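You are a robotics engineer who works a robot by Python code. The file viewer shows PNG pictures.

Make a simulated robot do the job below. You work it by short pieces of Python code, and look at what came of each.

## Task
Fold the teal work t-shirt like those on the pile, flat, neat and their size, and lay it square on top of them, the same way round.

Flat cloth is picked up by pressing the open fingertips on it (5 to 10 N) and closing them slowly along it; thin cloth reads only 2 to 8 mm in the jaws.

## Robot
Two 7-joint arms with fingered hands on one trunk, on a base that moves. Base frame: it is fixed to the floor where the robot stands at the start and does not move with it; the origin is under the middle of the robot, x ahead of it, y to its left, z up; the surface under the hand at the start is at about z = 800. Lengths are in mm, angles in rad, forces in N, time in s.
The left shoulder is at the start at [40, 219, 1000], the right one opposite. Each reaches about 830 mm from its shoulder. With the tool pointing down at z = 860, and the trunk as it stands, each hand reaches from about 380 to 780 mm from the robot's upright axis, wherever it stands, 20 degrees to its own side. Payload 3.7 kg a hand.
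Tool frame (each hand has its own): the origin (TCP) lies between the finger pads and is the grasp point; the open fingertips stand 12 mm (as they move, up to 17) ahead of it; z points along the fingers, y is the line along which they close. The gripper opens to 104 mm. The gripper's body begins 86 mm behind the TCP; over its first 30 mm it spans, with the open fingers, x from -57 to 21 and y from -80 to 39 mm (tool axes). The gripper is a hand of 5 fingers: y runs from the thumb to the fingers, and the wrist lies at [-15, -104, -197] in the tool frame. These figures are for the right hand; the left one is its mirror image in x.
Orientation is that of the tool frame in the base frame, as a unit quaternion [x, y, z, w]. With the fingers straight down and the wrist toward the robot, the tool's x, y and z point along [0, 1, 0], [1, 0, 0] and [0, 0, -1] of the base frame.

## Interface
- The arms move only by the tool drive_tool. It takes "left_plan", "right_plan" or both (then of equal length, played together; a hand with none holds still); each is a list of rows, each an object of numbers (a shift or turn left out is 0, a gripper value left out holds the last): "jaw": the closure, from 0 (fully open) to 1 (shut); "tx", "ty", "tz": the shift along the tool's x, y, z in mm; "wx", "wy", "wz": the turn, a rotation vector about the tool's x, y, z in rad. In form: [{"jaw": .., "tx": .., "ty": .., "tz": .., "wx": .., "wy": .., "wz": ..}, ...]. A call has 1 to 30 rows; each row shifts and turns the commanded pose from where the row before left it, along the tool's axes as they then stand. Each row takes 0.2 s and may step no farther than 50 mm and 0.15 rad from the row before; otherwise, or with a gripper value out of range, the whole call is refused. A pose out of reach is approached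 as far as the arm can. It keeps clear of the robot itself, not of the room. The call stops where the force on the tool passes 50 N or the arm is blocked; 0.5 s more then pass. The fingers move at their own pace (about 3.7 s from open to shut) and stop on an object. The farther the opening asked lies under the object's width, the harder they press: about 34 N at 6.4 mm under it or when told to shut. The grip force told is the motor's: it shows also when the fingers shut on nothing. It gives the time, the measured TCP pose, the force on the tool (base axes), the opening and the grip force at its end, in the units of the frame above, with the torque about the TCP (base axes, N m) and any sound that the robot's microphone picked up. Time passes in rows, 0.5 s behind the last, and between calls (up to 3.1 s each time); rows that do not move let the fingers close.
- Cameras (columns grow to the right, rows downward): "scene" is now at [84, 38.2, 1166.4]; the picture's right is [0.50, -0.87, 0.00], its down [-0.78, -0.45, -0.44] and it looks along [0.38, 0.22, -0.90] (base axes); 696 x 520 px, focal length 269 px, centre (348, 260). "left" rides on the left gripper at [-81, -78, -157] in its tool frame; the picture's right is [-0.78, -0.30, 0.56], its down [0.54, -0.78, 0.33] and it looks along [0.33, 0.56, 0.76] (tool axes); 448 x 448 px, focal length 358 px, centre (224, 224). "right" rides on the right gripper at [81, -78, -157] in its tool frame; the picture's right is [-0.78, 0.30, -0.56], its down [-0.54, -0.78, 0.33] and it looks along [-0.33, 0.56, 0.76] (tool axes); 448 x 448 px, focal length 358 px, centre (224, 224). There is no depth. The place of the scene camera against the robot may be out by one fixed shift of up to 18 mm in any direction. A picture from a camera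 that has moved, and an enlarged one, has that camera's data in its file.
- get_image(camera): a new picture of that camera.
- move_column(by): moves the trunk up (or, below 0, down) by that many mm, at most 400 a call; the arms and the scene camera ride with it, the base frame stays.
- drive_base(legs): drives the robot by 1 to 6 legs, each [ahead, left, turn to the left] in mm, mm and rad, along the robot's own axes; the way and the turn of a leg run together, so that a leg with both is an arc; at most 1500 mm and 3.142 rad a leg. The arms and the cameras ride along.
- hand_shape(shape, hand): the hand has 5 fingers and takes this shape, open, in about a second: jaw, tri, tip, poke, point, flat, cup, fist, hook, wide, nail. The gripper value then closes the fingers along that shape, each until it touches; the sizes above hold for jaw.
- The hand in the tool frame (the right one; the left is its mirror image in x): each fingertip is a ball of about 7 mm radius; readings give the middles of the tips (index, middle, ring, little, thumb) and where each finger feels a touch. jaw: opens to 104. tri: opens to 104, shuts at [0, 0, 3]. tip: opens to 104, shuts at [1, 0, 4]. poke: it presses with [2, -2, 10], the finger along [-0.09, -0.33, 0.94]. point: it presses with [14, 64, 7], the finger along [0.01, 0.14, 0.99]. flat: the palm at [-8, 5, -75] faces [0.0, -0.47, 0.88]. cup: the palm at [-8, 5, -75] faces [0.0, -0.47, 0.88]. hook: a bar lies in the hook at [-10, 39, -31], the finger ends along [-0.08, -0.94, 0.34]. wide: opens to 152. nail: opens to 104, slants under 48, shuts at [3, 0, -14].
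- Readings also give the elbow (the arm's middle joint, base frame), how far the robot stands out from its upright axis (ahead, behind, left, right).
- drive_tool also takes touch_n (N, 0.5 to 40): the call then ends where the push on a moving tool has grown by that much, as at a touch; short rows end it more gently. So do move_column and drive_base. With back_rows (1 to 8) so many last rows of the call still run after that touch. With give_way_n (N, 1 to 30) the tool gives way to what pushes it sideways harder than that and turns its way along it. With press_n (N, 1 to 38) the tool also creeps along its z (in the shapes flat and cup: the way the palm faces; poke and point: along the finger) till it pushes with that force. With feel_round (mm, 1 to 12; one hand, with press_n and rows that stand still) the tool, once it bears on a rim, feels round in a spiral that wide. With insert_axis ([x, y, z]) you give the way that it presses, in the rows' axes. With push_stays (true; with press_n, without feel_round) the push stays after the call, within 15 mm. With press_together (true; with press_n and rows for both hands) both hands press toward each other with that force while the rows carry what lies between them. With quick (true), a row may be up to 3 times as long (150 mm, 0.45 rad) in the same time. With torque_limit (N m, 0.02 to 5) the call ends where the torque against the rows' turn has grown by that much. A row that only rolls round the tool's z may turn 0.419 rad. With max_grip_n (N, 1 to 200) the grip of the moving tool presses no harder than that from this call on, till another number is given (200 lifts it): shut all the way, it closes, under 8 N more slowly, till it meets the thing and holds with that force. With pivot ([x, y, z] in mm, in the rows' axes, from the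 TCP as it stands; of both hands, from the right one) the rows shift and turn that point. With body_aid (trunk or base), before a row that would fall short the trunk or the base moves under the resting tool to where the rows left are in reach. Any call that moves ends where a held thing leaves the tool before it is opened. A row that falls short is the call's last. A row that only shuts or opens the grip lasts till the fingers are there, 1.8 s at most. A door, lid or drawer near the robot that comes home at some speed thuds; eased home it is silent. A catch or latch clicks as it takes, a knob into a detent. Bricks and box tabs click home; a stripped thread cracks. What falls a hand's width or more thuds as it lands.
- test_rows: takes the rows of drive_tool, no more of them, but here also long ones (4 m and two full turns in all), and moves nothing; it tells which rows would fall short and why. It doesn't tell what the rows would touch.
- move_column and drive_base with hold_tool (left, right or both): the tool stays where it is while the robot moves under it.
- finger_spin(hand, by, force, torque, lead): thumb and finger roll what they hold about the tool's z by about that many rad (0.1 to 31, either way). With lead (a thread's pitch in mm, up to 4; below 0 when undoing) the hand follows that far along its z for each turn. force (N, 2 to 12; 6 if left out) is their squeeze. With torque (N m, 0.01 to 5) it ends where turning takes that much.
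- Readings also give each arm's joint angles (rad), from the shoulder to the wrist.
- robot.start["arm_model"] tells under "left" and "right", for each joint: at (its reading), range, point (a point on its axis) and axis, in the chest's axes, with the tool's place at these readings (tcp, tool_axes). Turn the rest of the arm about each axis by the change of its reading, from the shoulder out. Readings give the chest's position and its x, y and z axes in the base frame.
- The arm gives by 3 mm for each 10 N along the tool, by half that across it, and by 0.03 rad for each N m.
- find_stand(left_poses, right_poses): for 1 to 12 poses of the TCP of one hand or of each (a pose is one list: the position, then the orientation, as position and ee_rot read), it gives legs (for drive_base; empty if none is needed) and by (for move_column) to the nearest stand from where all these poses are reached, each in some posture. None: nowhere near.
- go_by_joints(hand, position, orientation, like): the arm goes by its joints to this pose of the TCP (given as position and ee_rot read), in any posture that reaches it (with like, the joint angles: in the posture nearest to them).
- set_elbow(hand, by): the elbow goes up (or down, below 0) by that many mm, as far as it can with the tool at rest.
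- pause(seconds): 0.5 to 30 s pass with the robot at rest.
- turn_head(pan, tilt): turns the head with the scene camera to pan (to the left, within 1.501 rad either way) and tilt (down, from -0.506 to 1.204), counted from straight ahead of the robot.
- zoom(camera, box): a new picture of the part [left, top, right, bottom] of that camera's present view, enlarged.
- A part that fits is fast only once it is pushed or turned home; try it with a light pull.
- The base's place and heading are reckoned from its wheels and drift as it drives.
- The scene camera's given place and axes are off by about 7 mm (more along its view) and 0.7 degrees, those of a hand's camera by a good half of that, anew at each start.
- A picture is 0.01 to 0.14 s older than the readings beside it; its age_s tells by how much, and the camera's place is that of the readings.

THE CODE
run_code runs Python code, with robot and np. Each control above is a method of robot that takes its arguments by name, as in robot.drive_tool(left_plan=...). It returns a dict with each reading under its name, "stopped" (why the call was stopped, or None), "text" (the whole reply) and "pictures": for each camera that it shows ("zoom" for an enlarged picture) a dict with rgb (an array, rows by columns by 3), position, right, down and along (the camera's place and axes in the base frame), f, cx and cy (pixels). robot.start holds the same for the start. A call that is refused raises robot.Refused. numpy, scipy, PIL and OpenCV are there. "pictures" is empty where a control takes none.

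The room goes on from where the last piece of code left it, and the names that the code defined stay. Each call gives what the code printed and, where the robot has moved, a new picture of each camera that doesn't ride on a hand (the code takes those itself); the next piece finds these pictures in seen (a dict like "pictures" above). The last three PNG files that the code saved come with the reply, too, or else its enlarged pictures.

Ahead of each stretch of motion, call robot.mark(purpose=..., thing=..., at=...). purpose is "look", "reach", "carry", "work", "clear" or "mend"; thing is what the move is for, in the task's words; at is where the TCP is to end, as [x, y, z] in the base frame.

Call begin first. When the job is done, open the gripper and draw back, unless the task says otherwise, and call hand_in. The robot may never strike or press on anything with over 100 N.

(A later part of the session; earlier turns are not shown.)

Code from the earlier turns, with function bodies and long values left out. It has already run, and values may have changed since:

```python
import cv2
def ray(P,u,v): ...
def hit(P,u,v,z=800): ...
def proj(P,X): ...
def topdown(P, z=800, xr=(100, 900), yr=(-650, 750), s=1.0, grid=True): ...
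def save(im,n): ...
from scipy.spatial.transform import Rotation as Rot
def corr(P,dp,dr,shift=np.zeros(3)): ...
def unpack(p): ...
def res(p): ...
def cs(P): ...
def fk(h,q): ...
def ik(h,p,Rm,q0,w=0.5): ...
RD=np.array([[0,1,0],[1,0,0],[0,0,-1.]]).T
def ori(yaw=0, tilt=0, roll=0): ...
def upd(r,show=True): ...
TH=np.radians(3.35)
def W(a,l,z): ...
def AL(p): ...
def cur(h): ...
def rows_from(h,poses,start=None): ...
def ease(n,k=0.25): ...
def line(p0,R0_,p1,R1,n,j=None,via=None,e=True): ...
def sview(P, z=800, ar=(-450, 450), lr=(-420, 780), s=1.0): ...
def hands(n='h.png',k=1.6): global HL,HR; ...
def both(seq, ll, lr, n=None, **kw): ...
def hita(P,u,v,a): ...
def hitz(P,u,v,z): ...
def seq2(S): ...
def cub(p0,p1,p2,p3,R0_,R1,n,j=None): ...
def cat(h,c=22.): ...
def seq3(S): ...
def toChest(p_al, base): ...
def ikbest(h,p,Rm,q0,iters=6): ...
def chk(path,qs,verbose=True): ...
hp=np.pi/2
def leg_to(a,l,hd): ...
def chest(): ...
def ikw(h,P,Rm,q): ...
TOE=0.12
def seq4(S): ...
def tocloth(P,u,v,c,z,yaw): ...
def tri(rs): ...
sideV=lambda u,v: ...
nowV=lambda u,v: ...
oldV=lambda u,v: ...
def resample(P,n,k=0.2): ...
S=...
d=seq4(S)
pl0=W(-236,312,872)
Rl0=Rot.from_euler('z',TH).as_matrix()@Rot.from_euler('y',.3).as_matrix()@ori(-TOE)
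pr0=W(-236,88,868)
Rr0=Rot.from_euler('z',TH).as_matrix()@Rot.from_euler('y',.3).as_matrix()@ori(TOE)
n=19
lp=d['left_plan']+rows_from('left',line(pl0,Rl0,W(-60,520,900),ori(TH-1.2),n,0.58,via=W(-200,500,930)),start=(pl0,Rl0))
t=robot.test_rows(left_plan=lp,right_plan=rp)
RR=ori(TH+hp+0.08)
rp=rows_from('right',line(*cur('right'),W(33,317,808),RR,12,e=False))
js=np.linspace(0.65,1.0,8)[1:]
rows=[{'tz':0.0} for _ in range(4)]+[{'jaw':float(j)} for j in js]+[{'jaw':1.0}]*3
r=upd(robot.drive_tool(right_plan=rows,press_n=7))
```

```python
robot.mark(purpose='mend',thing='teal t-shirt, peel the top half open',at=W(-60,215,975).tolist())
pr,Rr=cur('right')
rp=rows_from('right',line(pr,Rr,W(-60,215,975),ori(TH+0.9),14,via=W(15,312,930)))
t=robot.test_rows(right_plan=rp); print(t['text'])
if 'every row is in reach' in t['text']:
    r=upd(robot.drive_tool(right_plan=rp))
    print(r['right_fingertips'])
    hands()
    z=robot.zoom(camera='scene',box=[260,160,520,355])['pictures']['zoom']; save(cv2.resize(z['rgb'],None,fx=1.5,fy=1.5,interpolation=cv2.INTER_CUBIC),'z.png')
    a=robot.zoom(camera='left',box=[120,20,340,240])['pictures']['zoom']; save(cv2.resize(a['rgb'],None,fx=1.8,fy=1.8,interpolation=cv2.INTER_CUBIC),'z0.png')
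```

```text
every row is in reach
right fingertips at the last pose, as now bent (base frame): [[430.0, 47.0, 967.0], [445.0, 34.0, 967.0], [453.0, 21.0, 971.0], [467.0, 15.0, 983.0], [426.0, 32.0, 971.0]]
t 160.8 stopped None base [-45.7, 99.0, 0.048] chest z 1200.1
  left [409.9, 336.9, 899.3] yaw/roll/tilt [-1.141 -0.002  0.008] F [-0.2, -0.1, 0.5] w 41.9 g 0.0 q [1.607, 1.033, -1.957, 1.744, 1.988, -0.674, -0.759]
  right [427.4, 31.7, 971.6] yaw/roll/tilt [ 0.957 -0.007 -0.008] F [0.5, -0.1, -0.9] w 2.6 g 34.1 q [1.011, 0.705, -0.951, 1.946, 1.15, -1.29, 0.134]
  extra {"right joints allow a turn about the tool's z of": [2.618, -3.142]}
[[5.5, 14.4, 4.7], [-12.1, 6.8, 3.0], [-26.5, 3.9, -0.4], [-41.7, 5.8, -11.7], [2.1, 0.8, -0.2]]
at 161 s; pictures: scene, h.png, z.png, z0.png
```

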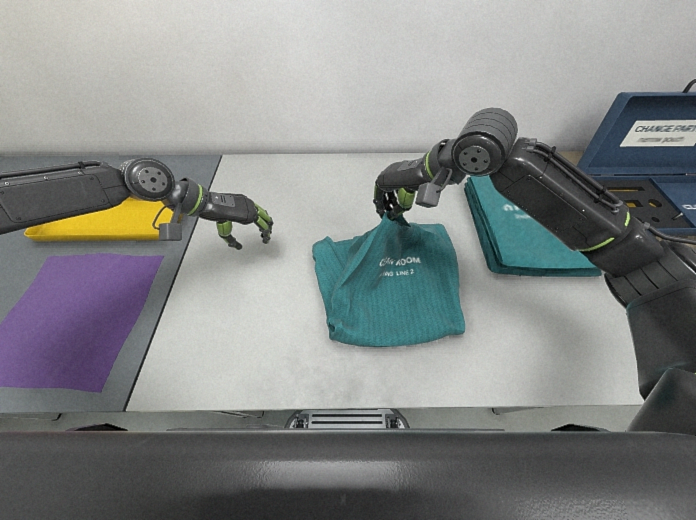

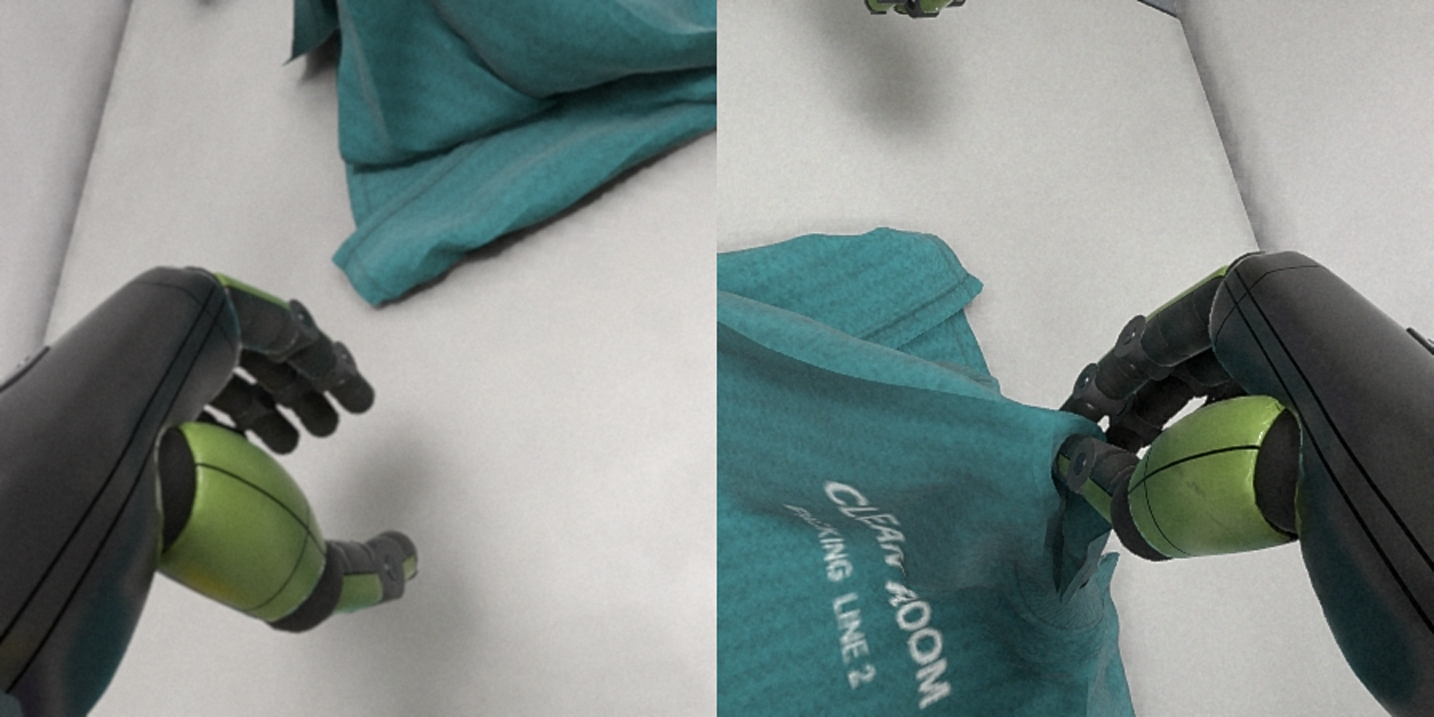

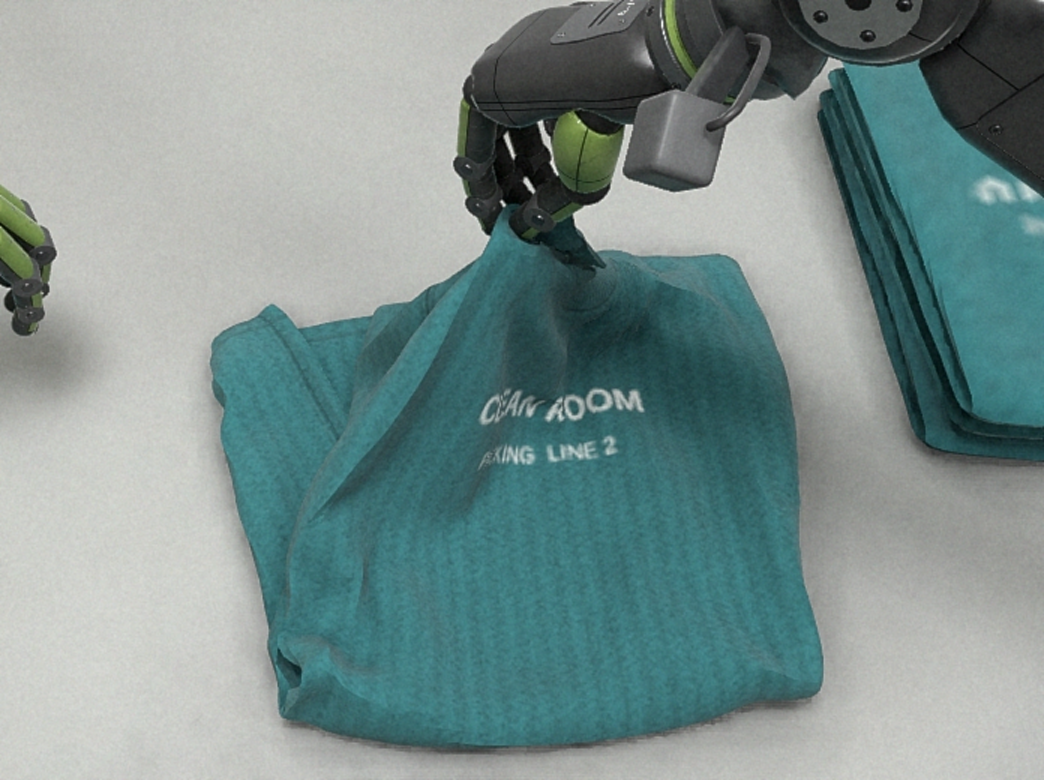

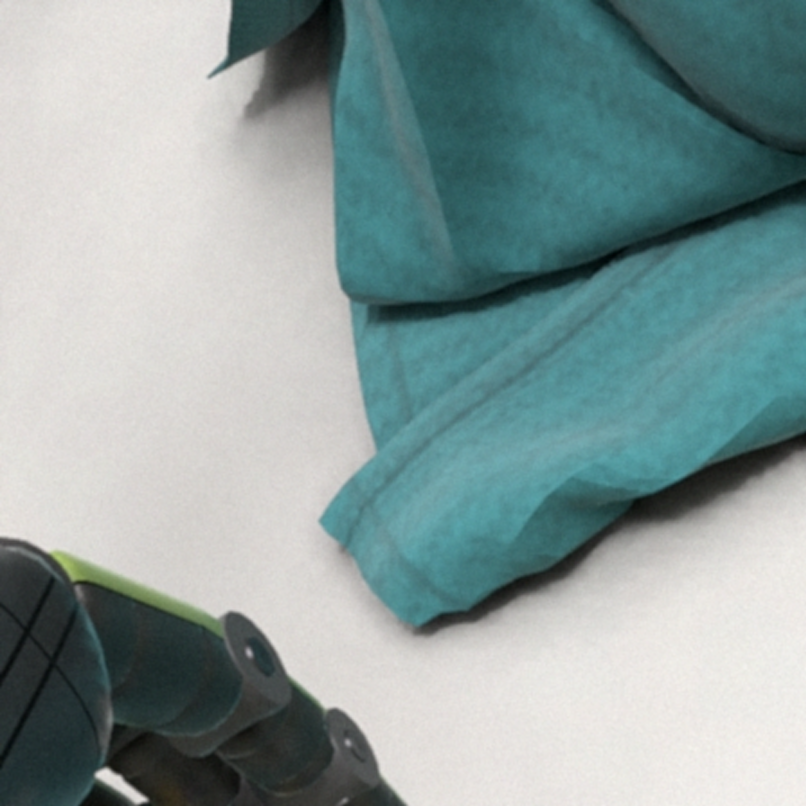

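```python
def trw(obs_):
    rs=[]
    for P,u,v in obs_:
        d=ray(P,u,v); rs.append((P['position'],d/np.linalg.norm(d)))
    A=sum(np.eye(3)-np.outer(d,d) for o,d in rs); b=sum((np.eye(3)-np.outer(d,d))@o for o,d in rs); X=np.linalg.solve(A,b)
    return np.r_[AL(X),X[2]].round(),[round(np.linalg.norm(np.cross(X-o,d))) for o,d in rs]
zq=cs(z)
print('tip',trw([(zq,271/1.5,304/1.5),(HL,332/1.6,259/1.6),(HR,(984-717)/1.6,286/1.6)]))
print('fold end',trw([(zq,213/1.5,338/1.5),(HL,379/1.6,306/1.6),(HR,(935-717)/1.6,234/1.6)]))
print('hem meets flap',trw([(zq,300/1.5,328/1.5),(HL,356/1.6,230/1.6),(HR,(964-717)/1.6,313/1.6)]))
z3=robot.zoom(camera='scene',box=[290,215,390,290])['pictures']['zoom']
b=robot.zoom(camera='right',box=[40,120,200,280])['pictures']['zoom']
save(np.hstack([sview(cs(z3),z=812,ar=(-150,60),lr=(270,430),s=3),sview(a,z=812,ar=(-150,60),lr=(270,430),s=3),sview(b,z=812,ar=(-150,60),lr=(270,430),s=3)]),'t0.png')
save(np.hstack([z3['rgb'],cv2.resize(b['rgb'],(520,520))]),'z.png')
```

```text
tip (array([ 24., 356., 806.]), [1, 3, 2])
fold end (array([ -4., 396., 801.]), [3, 2, 1])
hem meets flap (array([  7., 337., 802.]), [2, 4, 3])
at 161 s; pictures: t0.png, z.png
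```

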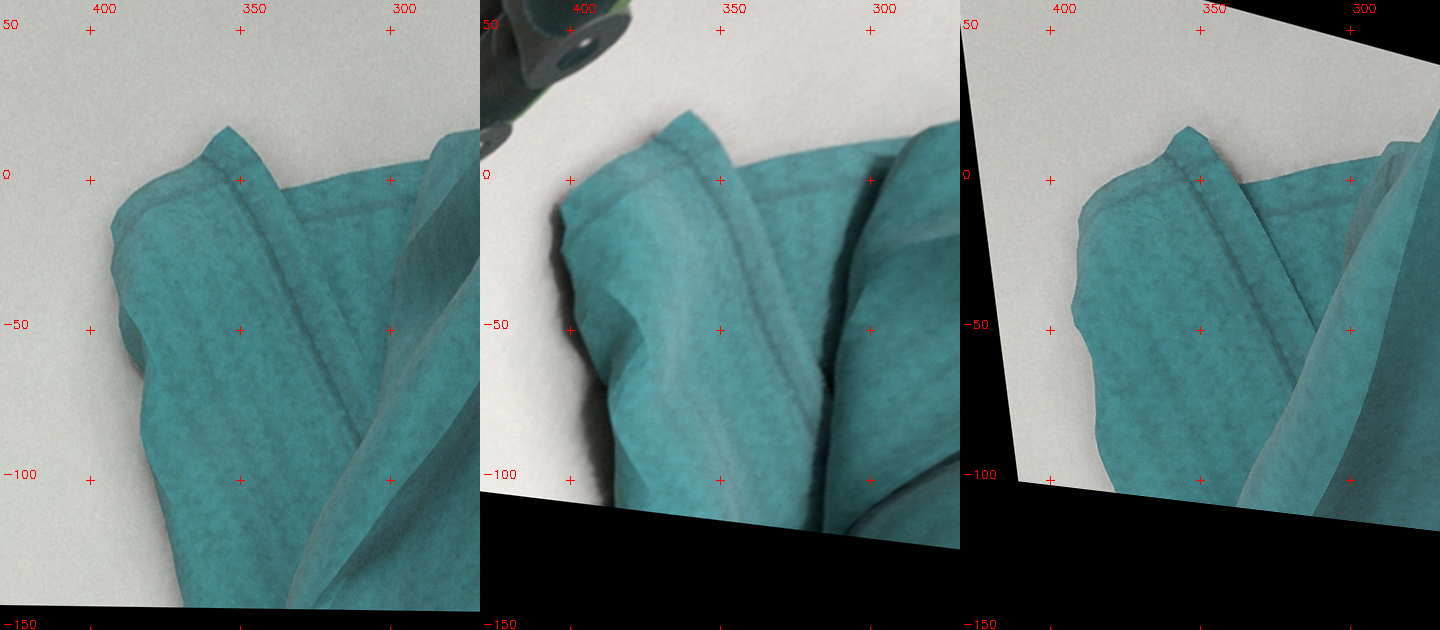

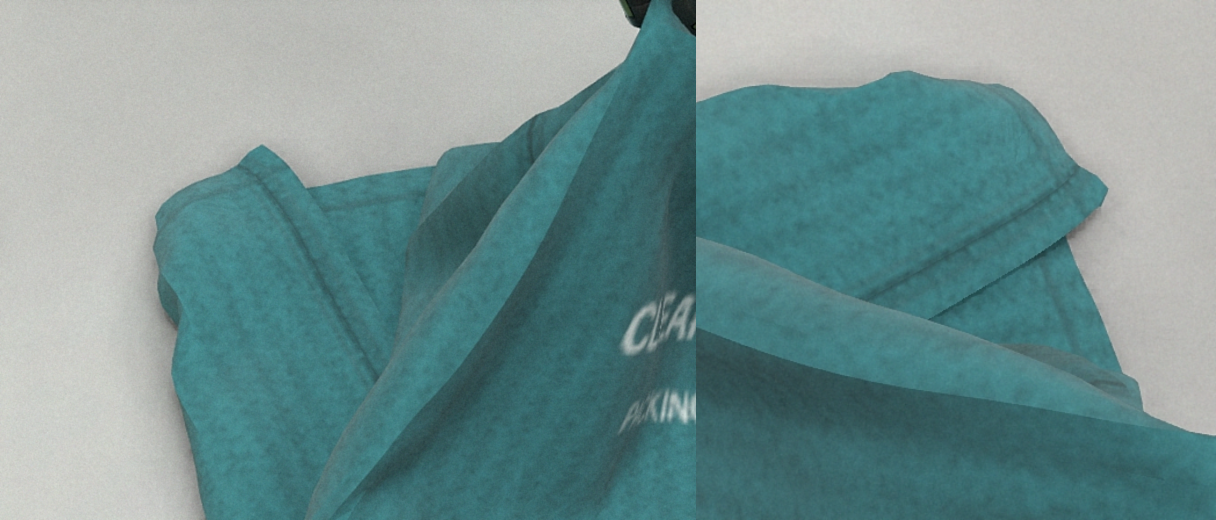

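```python
robot.mark(purpose='mend',thing='teal t-shirt, take the hem corner',at=W(9,358,815).tolist())
RLc=ori(TH-1.25)
lp=rows_from('left',line(*cur('left'),W(9,360,835),RLc,10,0.74,via=W(0,380,890)))
t=robot.test_rows(left_plan=lp); print(t['text'])
if 'every row is in reach' in t['text']:
    r=upd(robot.drive_tool(left_plan=lp))
    print(r['left_fingertips'],AL(cur('left')[0]))
    hands()
    a=robot.zoom(camera='left',box=[160,180,340,360])['pictures']['zoom']
    im=sview(a,z=808,ar=(-50,70),lr=(300,420),s=6)
    p,R=cur('left')
    for f in r['left_fingertips']:
        A_=AL(p+R@np.array(f)); cv2.circle(im,(int((420-A_[1])*6),int((70-A_[0])*6)),42,(255,255,0),1)
    save(np.hstack([cv2.resize(a['rgb'],(720,720),interpolation=cv2.INTER_CUBIC),im]),'t0.png')
```

```text
every row is in reach
left fingertips at the last pose, as now bent (base frame): [[493.0, 152.0, 830.0], [509.0, 159.0, 831.0], [525.0, 165.0, 835.0], [539.0, 167.0, 847.0], [477.0, 208.0, 832.0]]
t 163.5 stopped None base [-45.7, 98.9, 0.048] chest z 1198.5
  left [487.9, 181.0, 834.8] yaw/roll/tilt [-1.191  0.001 -0.004] F [-0.2, 0.0, 0.3] w 25.3 g 0.1 q [1.449, 0.476, -1.932, 1.323, 1.976, -0.569, -0.654]
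  right [427.6, 30.9, 971.6] yaw/roll/tilt [ 0.96  -0.006 -0.006] F [0.4, -0.3, -1.0] w 2.6 g 34.3 q [1.014, 0.705, -0.951, 1.948, 1.154, -1.293, 0.134]
  extra {"left joints allow a turn about the tool's z of": [1.047, -0.175]}
[[-5.4, 21.1, 3.6], [11.1, 21.3, 3.5], [28.0, 20.6, 0.0], [42.4, 23.5, -11.4], [1.2, -21.5, 3.1]] [  9.122 359.481]
at 163 s; pictures: scene, h.png, t0.png
```

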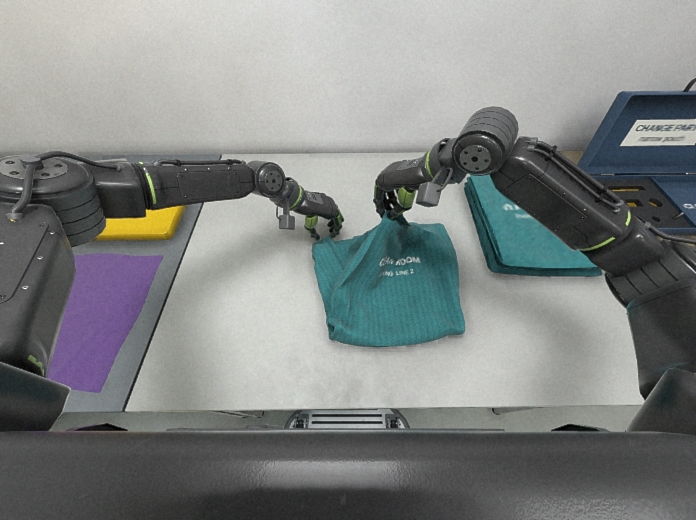

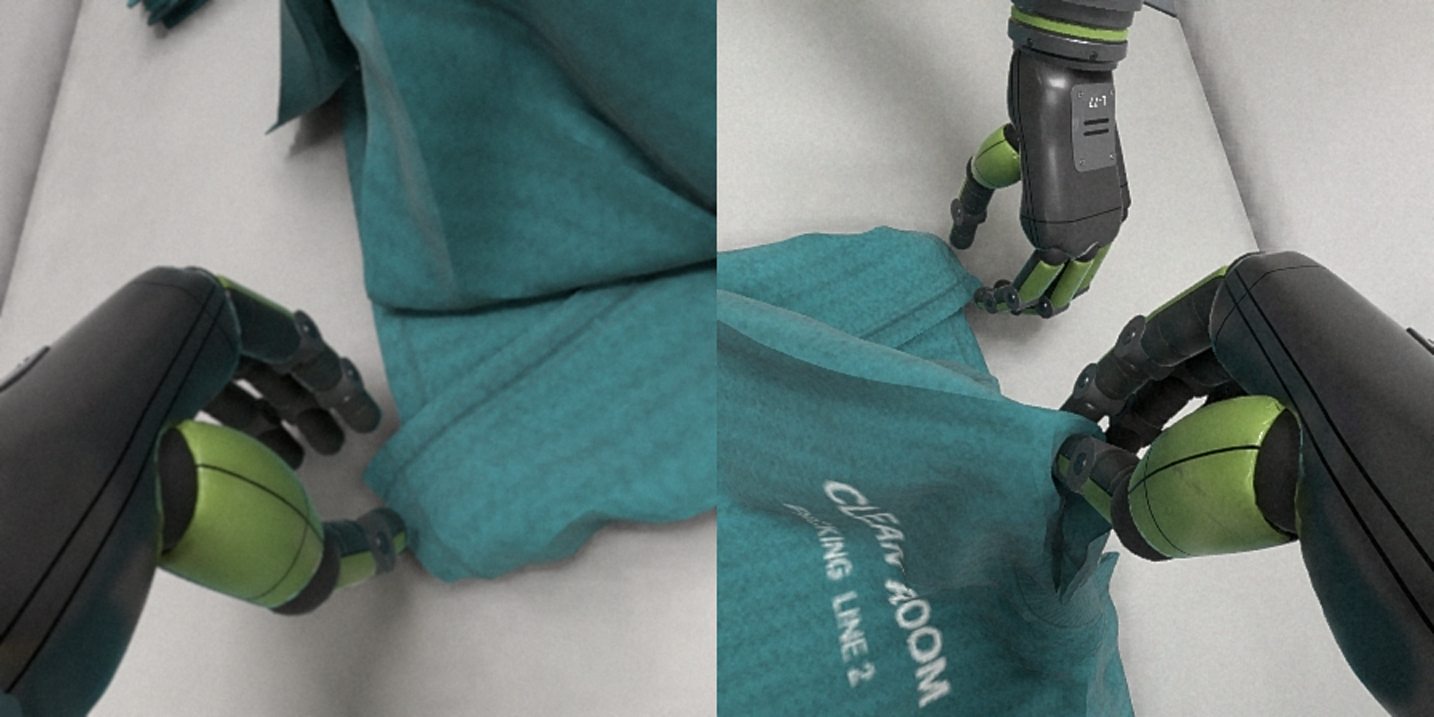

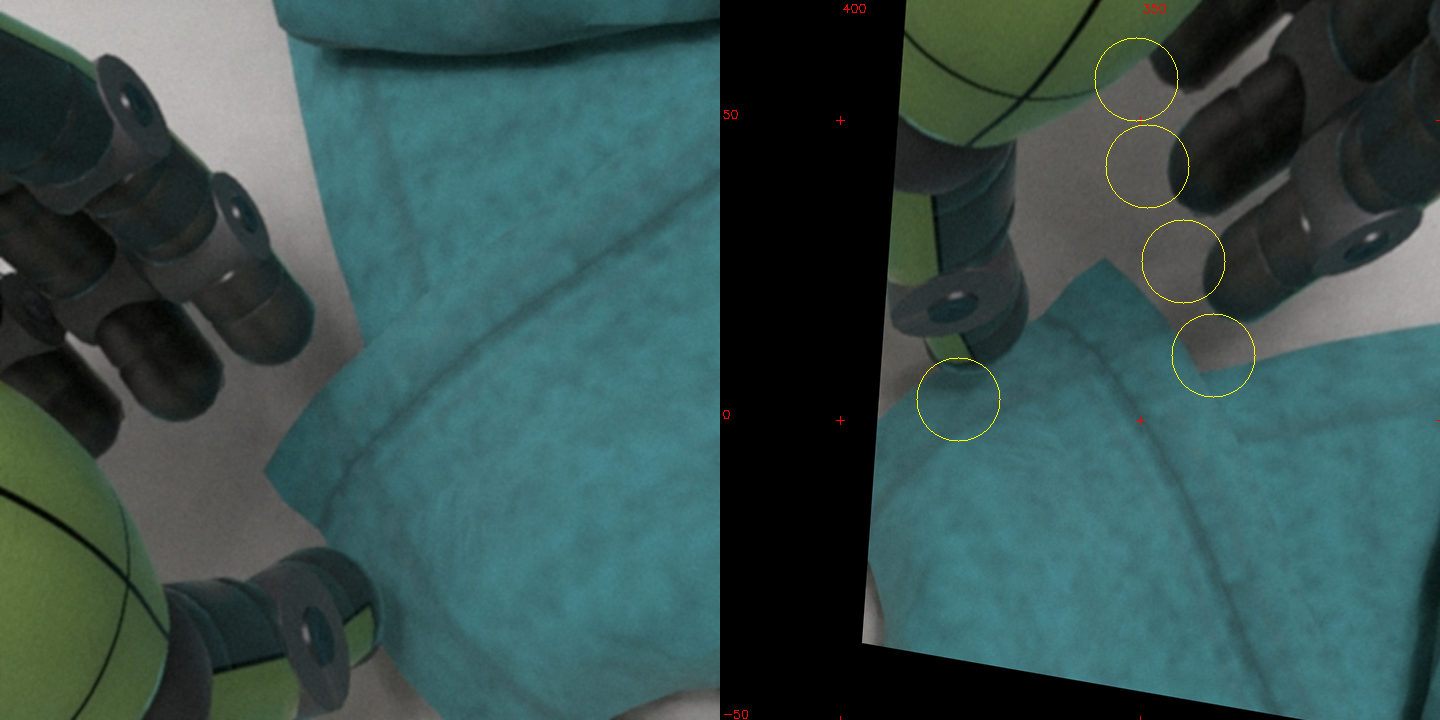

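```python
lp=rows_from('left',line(*cur('left'),W(6.5,359,811),RLc,6,e=False))
r=upd(robot.drive_tool(left_plan=lp,touch_n=2.5))
js=np.linspace(0.74,1.0,6)[1:]
rows=[{'tz':0.0} for _ in range(4)]+[{'jaw':float(j),'ty':1.6} for j in js]+[{'jaw':1.0}]*3
r=upd(robot.drive_tool(left_plan=rows,press_n=6))
print(r['left_fingertips'],AL(cur('left')[0]))
a0=robot.zoom(camera='left',box=[160,180,340,360])['pictures']['zoom']
p,R=cur('left')
lp=rows_from('left',line(p,R,W(0,385,865),ori(TH-1.15),7,via=W(8,355,845)))
r=upd(robot.drive_tool(left_plan=lp))
print(r['left_fingertips'])
a=robot.zoom(camera='left',box=[160,180,340,360])['pictures']['zoom']
save(cv2.resize(np.hstack([a0['rgb'],a['rgb']]),None,fx=1.6,fy=1.6,interpolation=cv2.INTER_CUBIC),'t0.png')
hands()
z3=robot.zoom(camera='scene',box=[270,195,390,285])['pictures']['zoom']; save(z3['rgb'],'z.png')
```

```text
t 165.3 stopped stopped in row 6 (left hand): the force on the tool changed by as much as was asked; the commanded pose now lies on the row's line, as far along as the tool got base [-45.7, 99.0, 0.048] chest z 1198.5
  left [487.0, 180.4, 816.0] yaw/roll/tilt [-1.189  0.001 -0.004] F [-0.1, 0.0, 1.1] w 29.1 g 0.0 q [1.401, 0.464, -1.92, 1.292, 1.963, -0.555, -0.679]
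  right [427.8, 31.1, 971.3] yaw/roll/tilt [ 0.96  -0.007 -0.008] F [0.3, -0.3, -0.6] w 2.6 g 34.0 q [1.014, 0.705, -0.951, 1.946, 1.154, -1.293, 0.134]
  extra {"left joints allow a turn about the tool's z of": [1.047, -0.175], 'stopped in row 6 (left hand)': "the force on the tool changed by as much as was asked; the commanded pose now lies on the row's line, as far along as the tool got"}
t 168.2 stopped None base [-45.6, 99.0, 0.048] chest z 1198.5
  left [490.0, 172.6, 814.3] yaw/roll/tilt [-1.187 -0.001  0.004] F [0.0, 0.6, 6.0] w 5.0 g 33.6 q [1.388, 0.443, -1.908, 1.267, 1.962, -0.552, -0.679]
  right [427.6, 31.0, 971.5] yaw/roll/tilt [ 0.96  -0.007 -0.008] F [0.3, -0.3, -0.8] w 2.6 g 34.3 q [1.014, 0.705, -0.951, 1.944, 1.154, -1.293, 0.133]
  extra {'left_mean force': [-0.27, 0.66, 6.12], 'left_touch': [[-9.4, 13.8, 12.4], None, None, None, None], 'right_mean force': [0.22, -0.2, -0.82], "left joints allow a turn about the tool's z of": [0.873, -0.175]}
[[-7.4, 13.0, 3.6], [11.7, 10.3, 3.2], [28.2, 6.5, 0.2], [43.6, 7.8, -11.5], [-2.1, -1.6, -0.5]] [ 10.728 350.973]
t 170.4 stopped None base [-45.7, 98.9, 0.048] chest z 1197.2
  left [476.6, 206.2, 861.9] yaw/roll/tilt [-1.101  0.    -0.   ] F [-0.4, -0.6, 0.2] w 1.1 g 34.2 q [1.553, 0.581, -1.998, 1.485, 1.895, -0.52, -0.464]
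  right [427.8, 31.0, 971.4] yaw/roll/tilt [ 0.959 -0.007 -0.008] F [0.3, -0.5, -0.4] w 2.6 g 33.9 q [1.016, 0.705, -0.949, 1.946, 1.157, -1.297, 0.136]
  extra {"left joints allow a turn about the tool's z of": [1.396, 0.0]}
[[-8.1, 14.6, 6.5], [11.0, -1.1, -1.7], [27.8, 3.4, -0.6], [42.9, 5.8, -11.9], [-1.9, 4.4, -2.6]]
at 171 s; pictures: scene, t0.png, h.png, z.png
```

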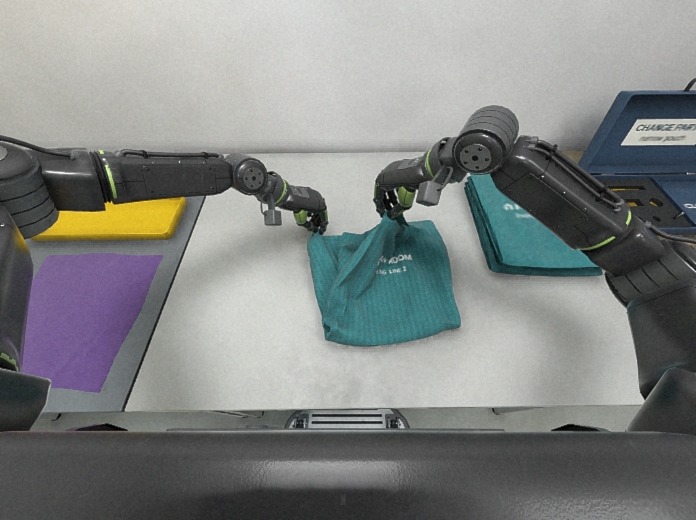

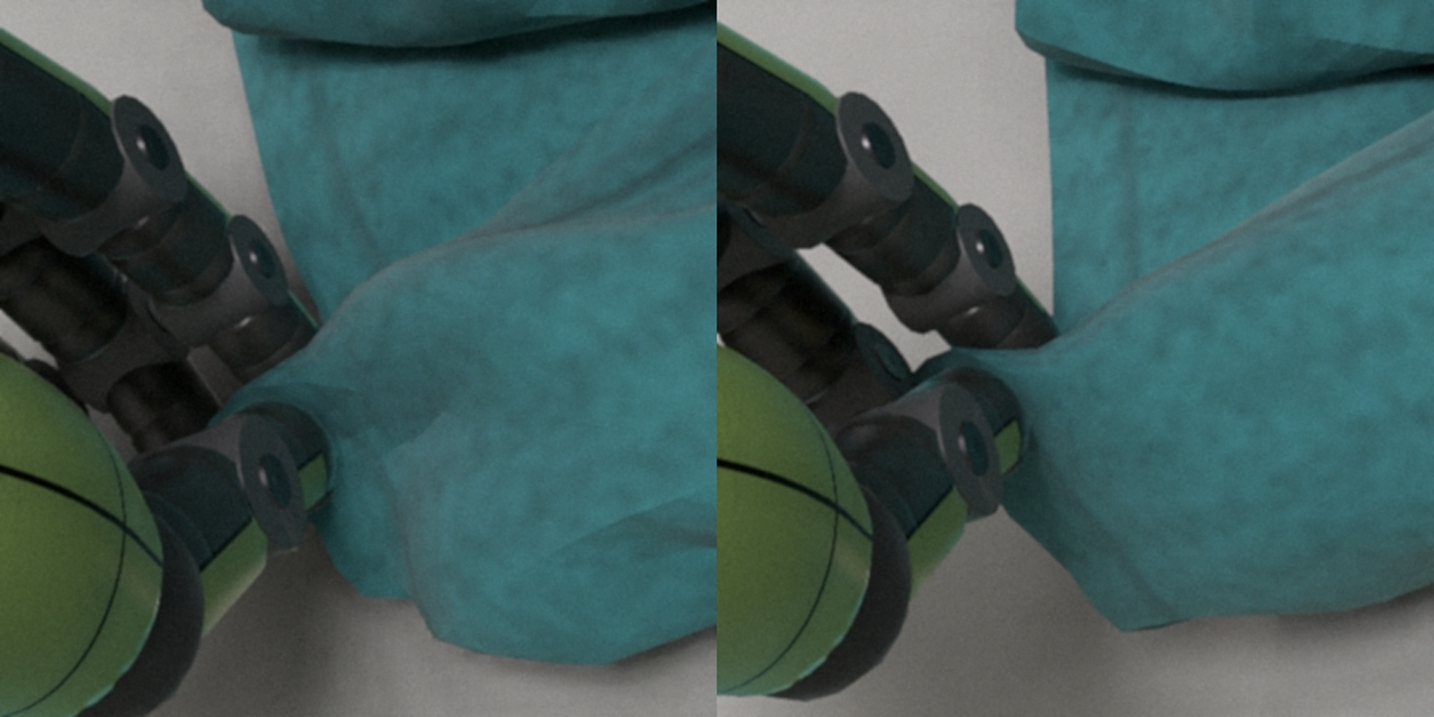

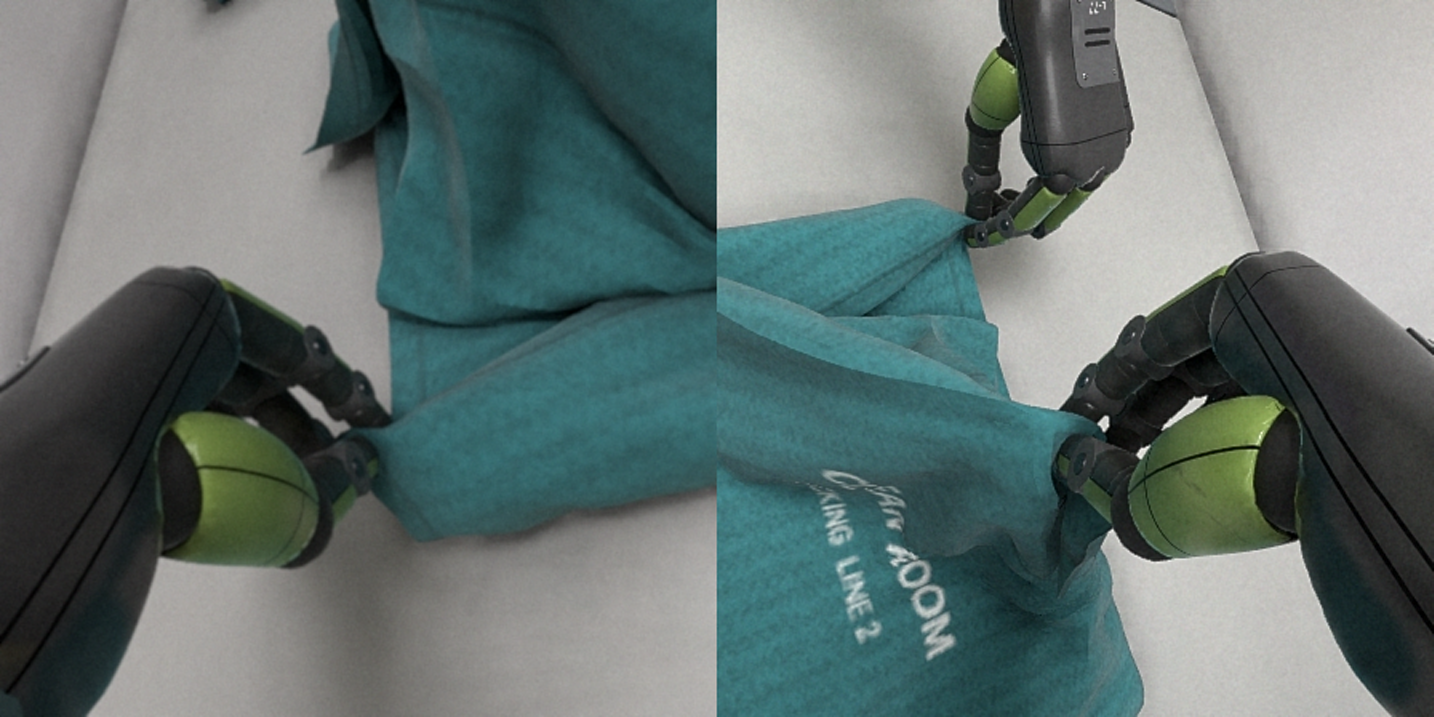

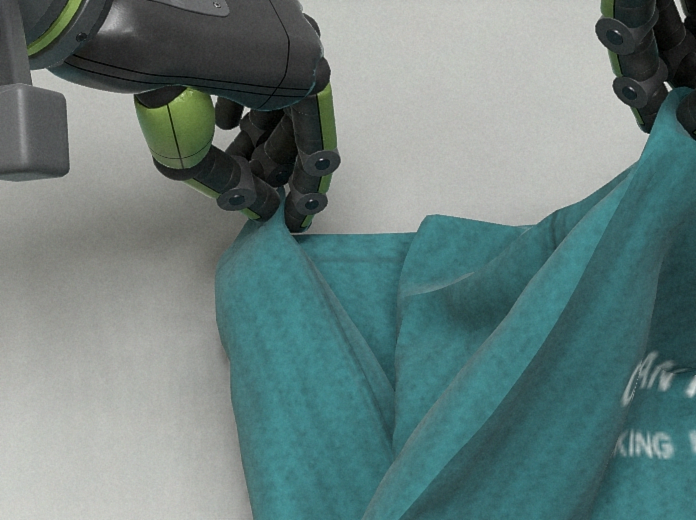

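```python
robot.mark(purpose='mend',thing='teal t-shirt, lift it till it hangs open',at=W(-100,60,1345).tolist())
def path(h,K,n,k=0.2,j=None):
    # K rows: (a,l,z,yaw,tilt), first row is replaced by the present pose
    p,R=cur(h); e=Rot.from_matrix(R@RD.T).as_euler('ZXY'); K=[(*AL(p),p[2],e[0]-TH,-e[2])]+list(K)
    return np.array(K,float)
def run2(KL,KR,n,k=0.2,jl=None,jr=None,test=True,**kw):
    from scipy.interpolate import PchipInterpolator
    A=path('left',KL,n); B=path('right',KR,n)
    d=np.r_[0,np.cumsum(np.maximum(np.maximum(np.linalg.norm(np.diff(A[:,:3],axis=0),axis=1),np.linalg.norm(np.diff(B[:,:3],axis=0),axis=1)),1e-3))]
    s=np.minimum(ease(n,k),1)*d[-1]
    PA=PchipInterpolator(d,A)(s); PB=PchipInterpolator(d,B)(s)
    f=lambda P,j:[(W(*x[:3]),ori(TH+x[3],x[4]),j) for x in P]
    dd=dict(left_plan=rows_from('left',f(PA,jl)),right_plan=rows_from('right',f(PB,jr)))
    t=robot.test_rows(**dd)
    if 'every row is in reach' not in t['text']:
        print(t['text']); return None
    if test=='only': print('ok'); return None
    return upd(robot.drive_tool(**dd,**kw))
KL=[(-25,420,960,-0.95,0.05),(-60,500,1080,-0.6,0.25),(-90,600,1210,-0.3,0.5),(-100,660,1310,-0.1,0.7),(-100,678,1365,0,0.8)]
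KR=[(-70,200,1020,0.8,0.05),(-80,165,1100,0.55,0.25),(-92,110,1205,0.3,0.5),(-100,70,1295,0.1,0.7),(-100,55,1345,0,0.8)]
r=run2(KL,KR,24)
if r:
    print(r['left_fingertips'],r['right_fingertips']); hands()
```

```text
t 176.1 stopped None base [-45.7, 99.0, 0.048] chest z 1198.9
  left [358.9, 491.7, 1364.4] yaw/roll/tilt [0.065 0.002 0.801] F [-1.3, -0.5, 0.3] w 1.0 g 33.8 q [2.562, 1.531, -1.627, 2.147, 1.244, -1.169, 0.689]
  right [396.3, -128.5, 1345.4] yaw/roll/tilt [ 0.055 -0.005  0.799] F [-0.5, 0.8, -1.0] w 2.1 g 34.1 q [1.527, 1.009, -0.487, 2.335, 0.916, -1.7, 0.88]
  extra {"left joints allow a turn about the tool's z of": [3.491, -2.443], "right joints allow a turn about the tool's z of": [1.92, -3.84]}
[[-8.9, 14.8, 5.6], [11.4, -0.8, -1.1], [27.8, 3.4, -0.6], [42.9, 5.8, -11.9], [-1.1, 5.1, -2.5]] [[5.5, 14.4, 4.7], [-11.9, 7.7, 4.1], [-26.5, 3.9, -0.4], [-41.7, 5.8, -11.7], [2.4, 2.6, -0.5]]
at 177 s; pictures: scene, h.png
```

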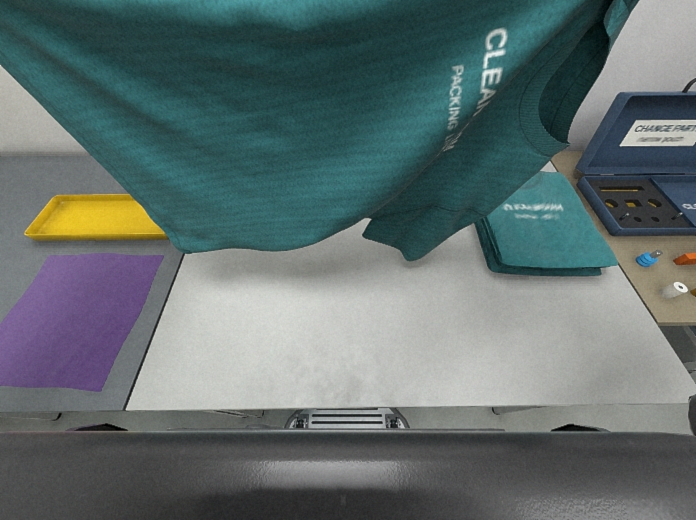

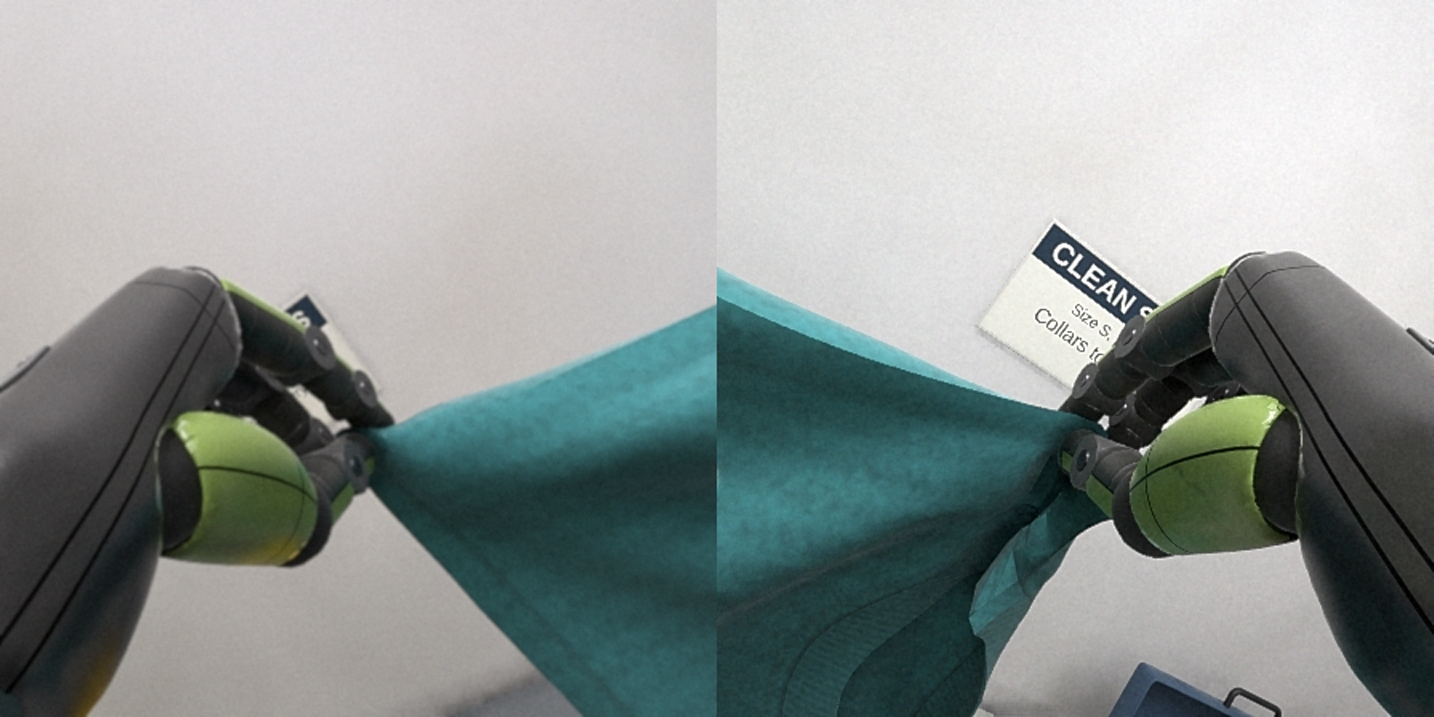

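```python
Q=cs(seen['scene']); print(AL(cur('left')[0]),AL(cur('right')[0]))
for a_ in (-120,-95,-70):
    print(a_,'hem corner',hita(Q,181,252,a_),'hem mid',hita(Q,0,62,a_),'side mid',hita(Q,290,249,a_),'armpit',hita(Q,368,220,a_),'underarm',hita(Q,362,237,a_),'tip',hita(Q,410,260,a_),'neck',hita(Q,568,146,a_))
z3=robot.zoom(camera='scene',box=[300,0,696,297])['pictures']['zoom']; save(cv2.resize(z3['rgb'],None,fx=1.5,fy=1.5,interpolation=cv2.INTER_CUBIC),'z.png')
a=robot.zoom(camera='left',box=[180,200,400,420])['pictures']['zoom'];b=robot.zoom(camera='right',box=[80,220,300,440])['pictures']['zoom']
save(cv2.resize(np.hstack([a['rgb'],b['rgb']]),None,fx=1.6,fy=1.6,interpolation=cv2.INTER_CUBIC),'t0.png')
```

```text
[-101.502  677.188] [-100.407   55.863]
-120 hem corner [-120.  634.  940.] hem mid [-120.  639. 1266.] side mid [-120.  416.  946.] armpit [-120.  266. 1030.] underarm [-120.  275.  982.] tip [-120.  169.  901.] neck [-120.   16. 1169.]
-95 hem corner [-95. 660. 904.] hem mid [ -95.  666. 1257.] side mid [-95. 425. 911.] armpit [ -95.  263. 1001.] underarm [-95. 272. 950.] tip [-95. 158. 862.] neck [ -95.   -7. 1152.]
-70 hem corner [-70. 687. 869.] hem mid [ -70.  694. 1248.] side mid [-70. 434. 876.] armpit [-70. 260. 973.] underarm [-70. 270. 917.] tip [-70. 147. 823.] neck [ -70.  -30. 1134.]
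at 178 s; pictures: z.png, t0.png
```

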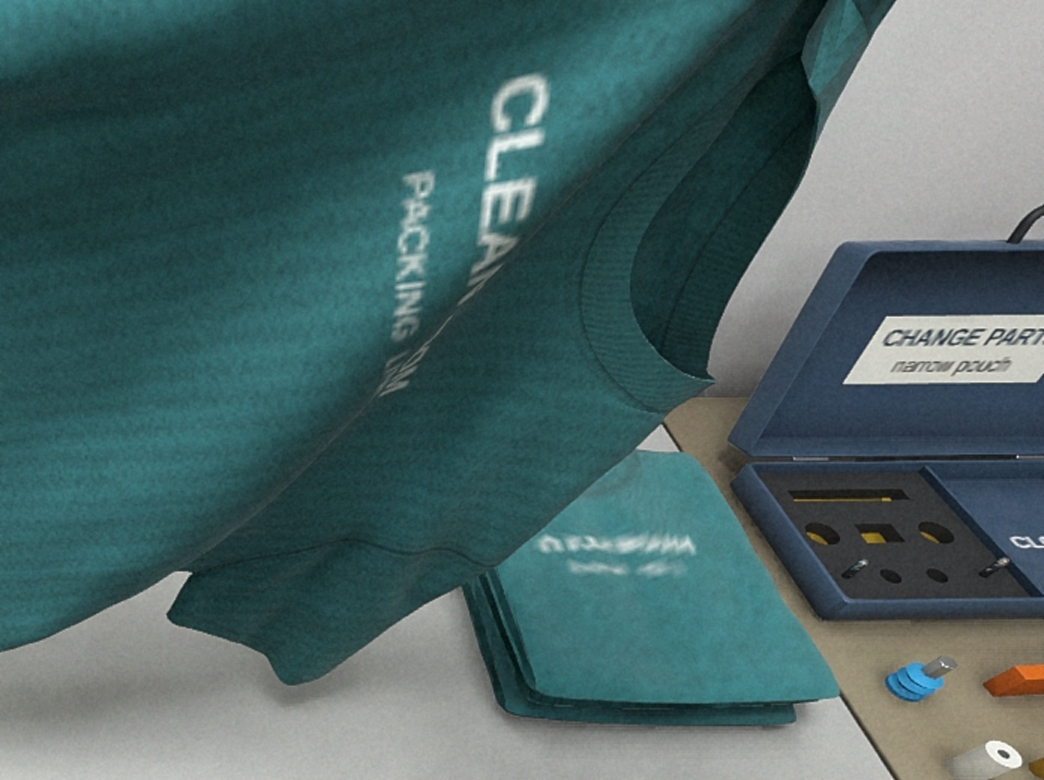

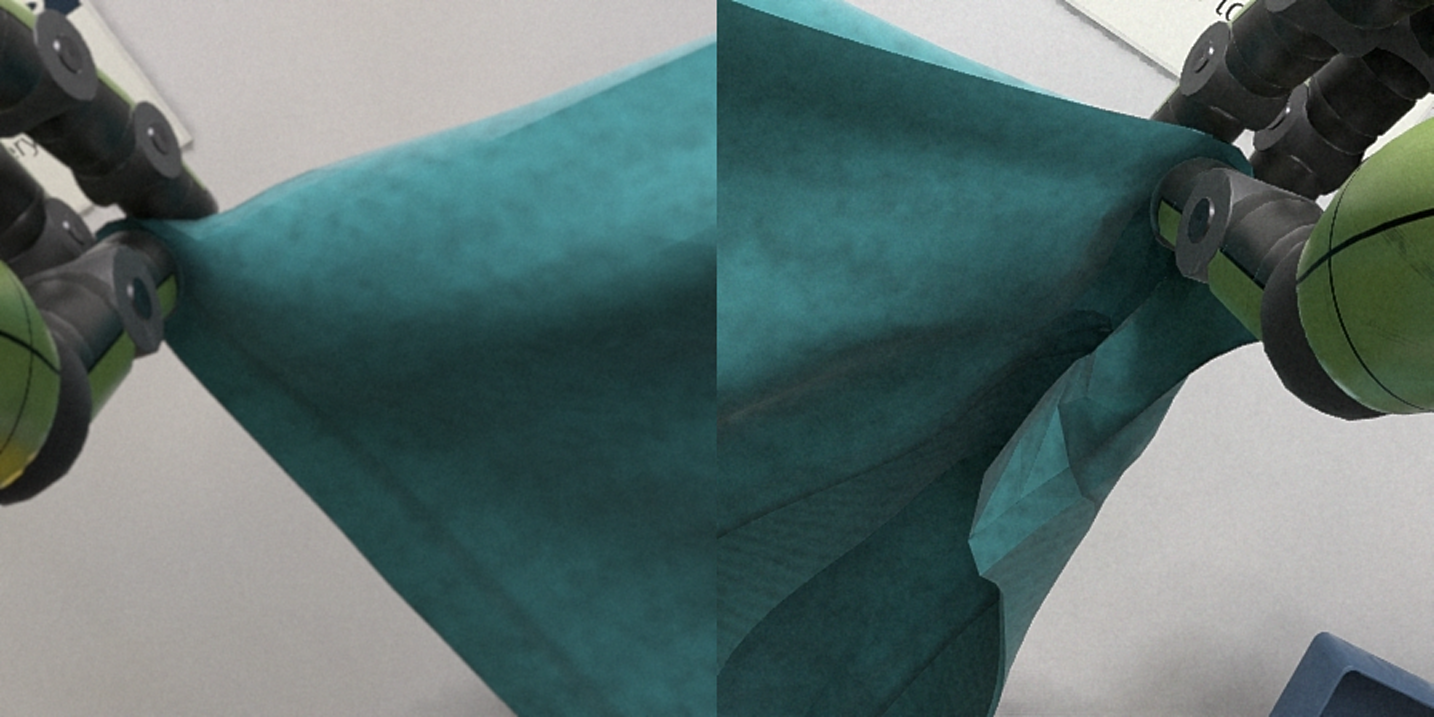

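```python
robot.mark(purpose='work',thing='teal t-shirt, lay it face down with one side folded in',at=W(-325,50,825).tolist())
r=upd(robot.drive_base(legs=[leg_to(-582,309,-0.01)]),show=False); print(AL(r['robot x, y, heading'][:2]),r['robot x, y, heading'])
KL=[(-20,680,1425,0,0.85),(160,680,1440,0,0.9)]
KR=[(-10,52,1340,0,0.85),(195,50,1328,0,0.9)]
r=run2(KL,KR,13,k=0.35)
if r:
    hands()
    Q=cs(robot.get_image(camera='scene')['pictures']['scene'])
```

```text
[-582.635  310.777] [-100.0, 97.8, 0.048]
t 182.6 stopped None base [-99.7, 97.8, 0.048] chest z 1197.9
  left [623.7, 509.7, 1437.9] yaw/roll/tilt [ 0.053 -0.004  0.901] F [-1.3, -1.3, 0.1] w 1.0 g 34.3 q [2.131, 0.672, -1.632, 0.782, 1.431, -0.548, 0.222]
  right [694.1, -117.2, 1326.8] yaw/roll/tilt [0.061 0.002 0.893] F [-0.8, 1.2, -0.5] w 1.9 g 34.6 q [1.539, 0.473, -0.775, 1.058, 0.496, -0.766, 0.469]
  extra {"left joints allow a turn about the tool's z of": [0.0, 0.0], "right joints allow a turn about the tool's z of": [1.396, -0.873]}
at 184 s; pictures: scene, h.png
```

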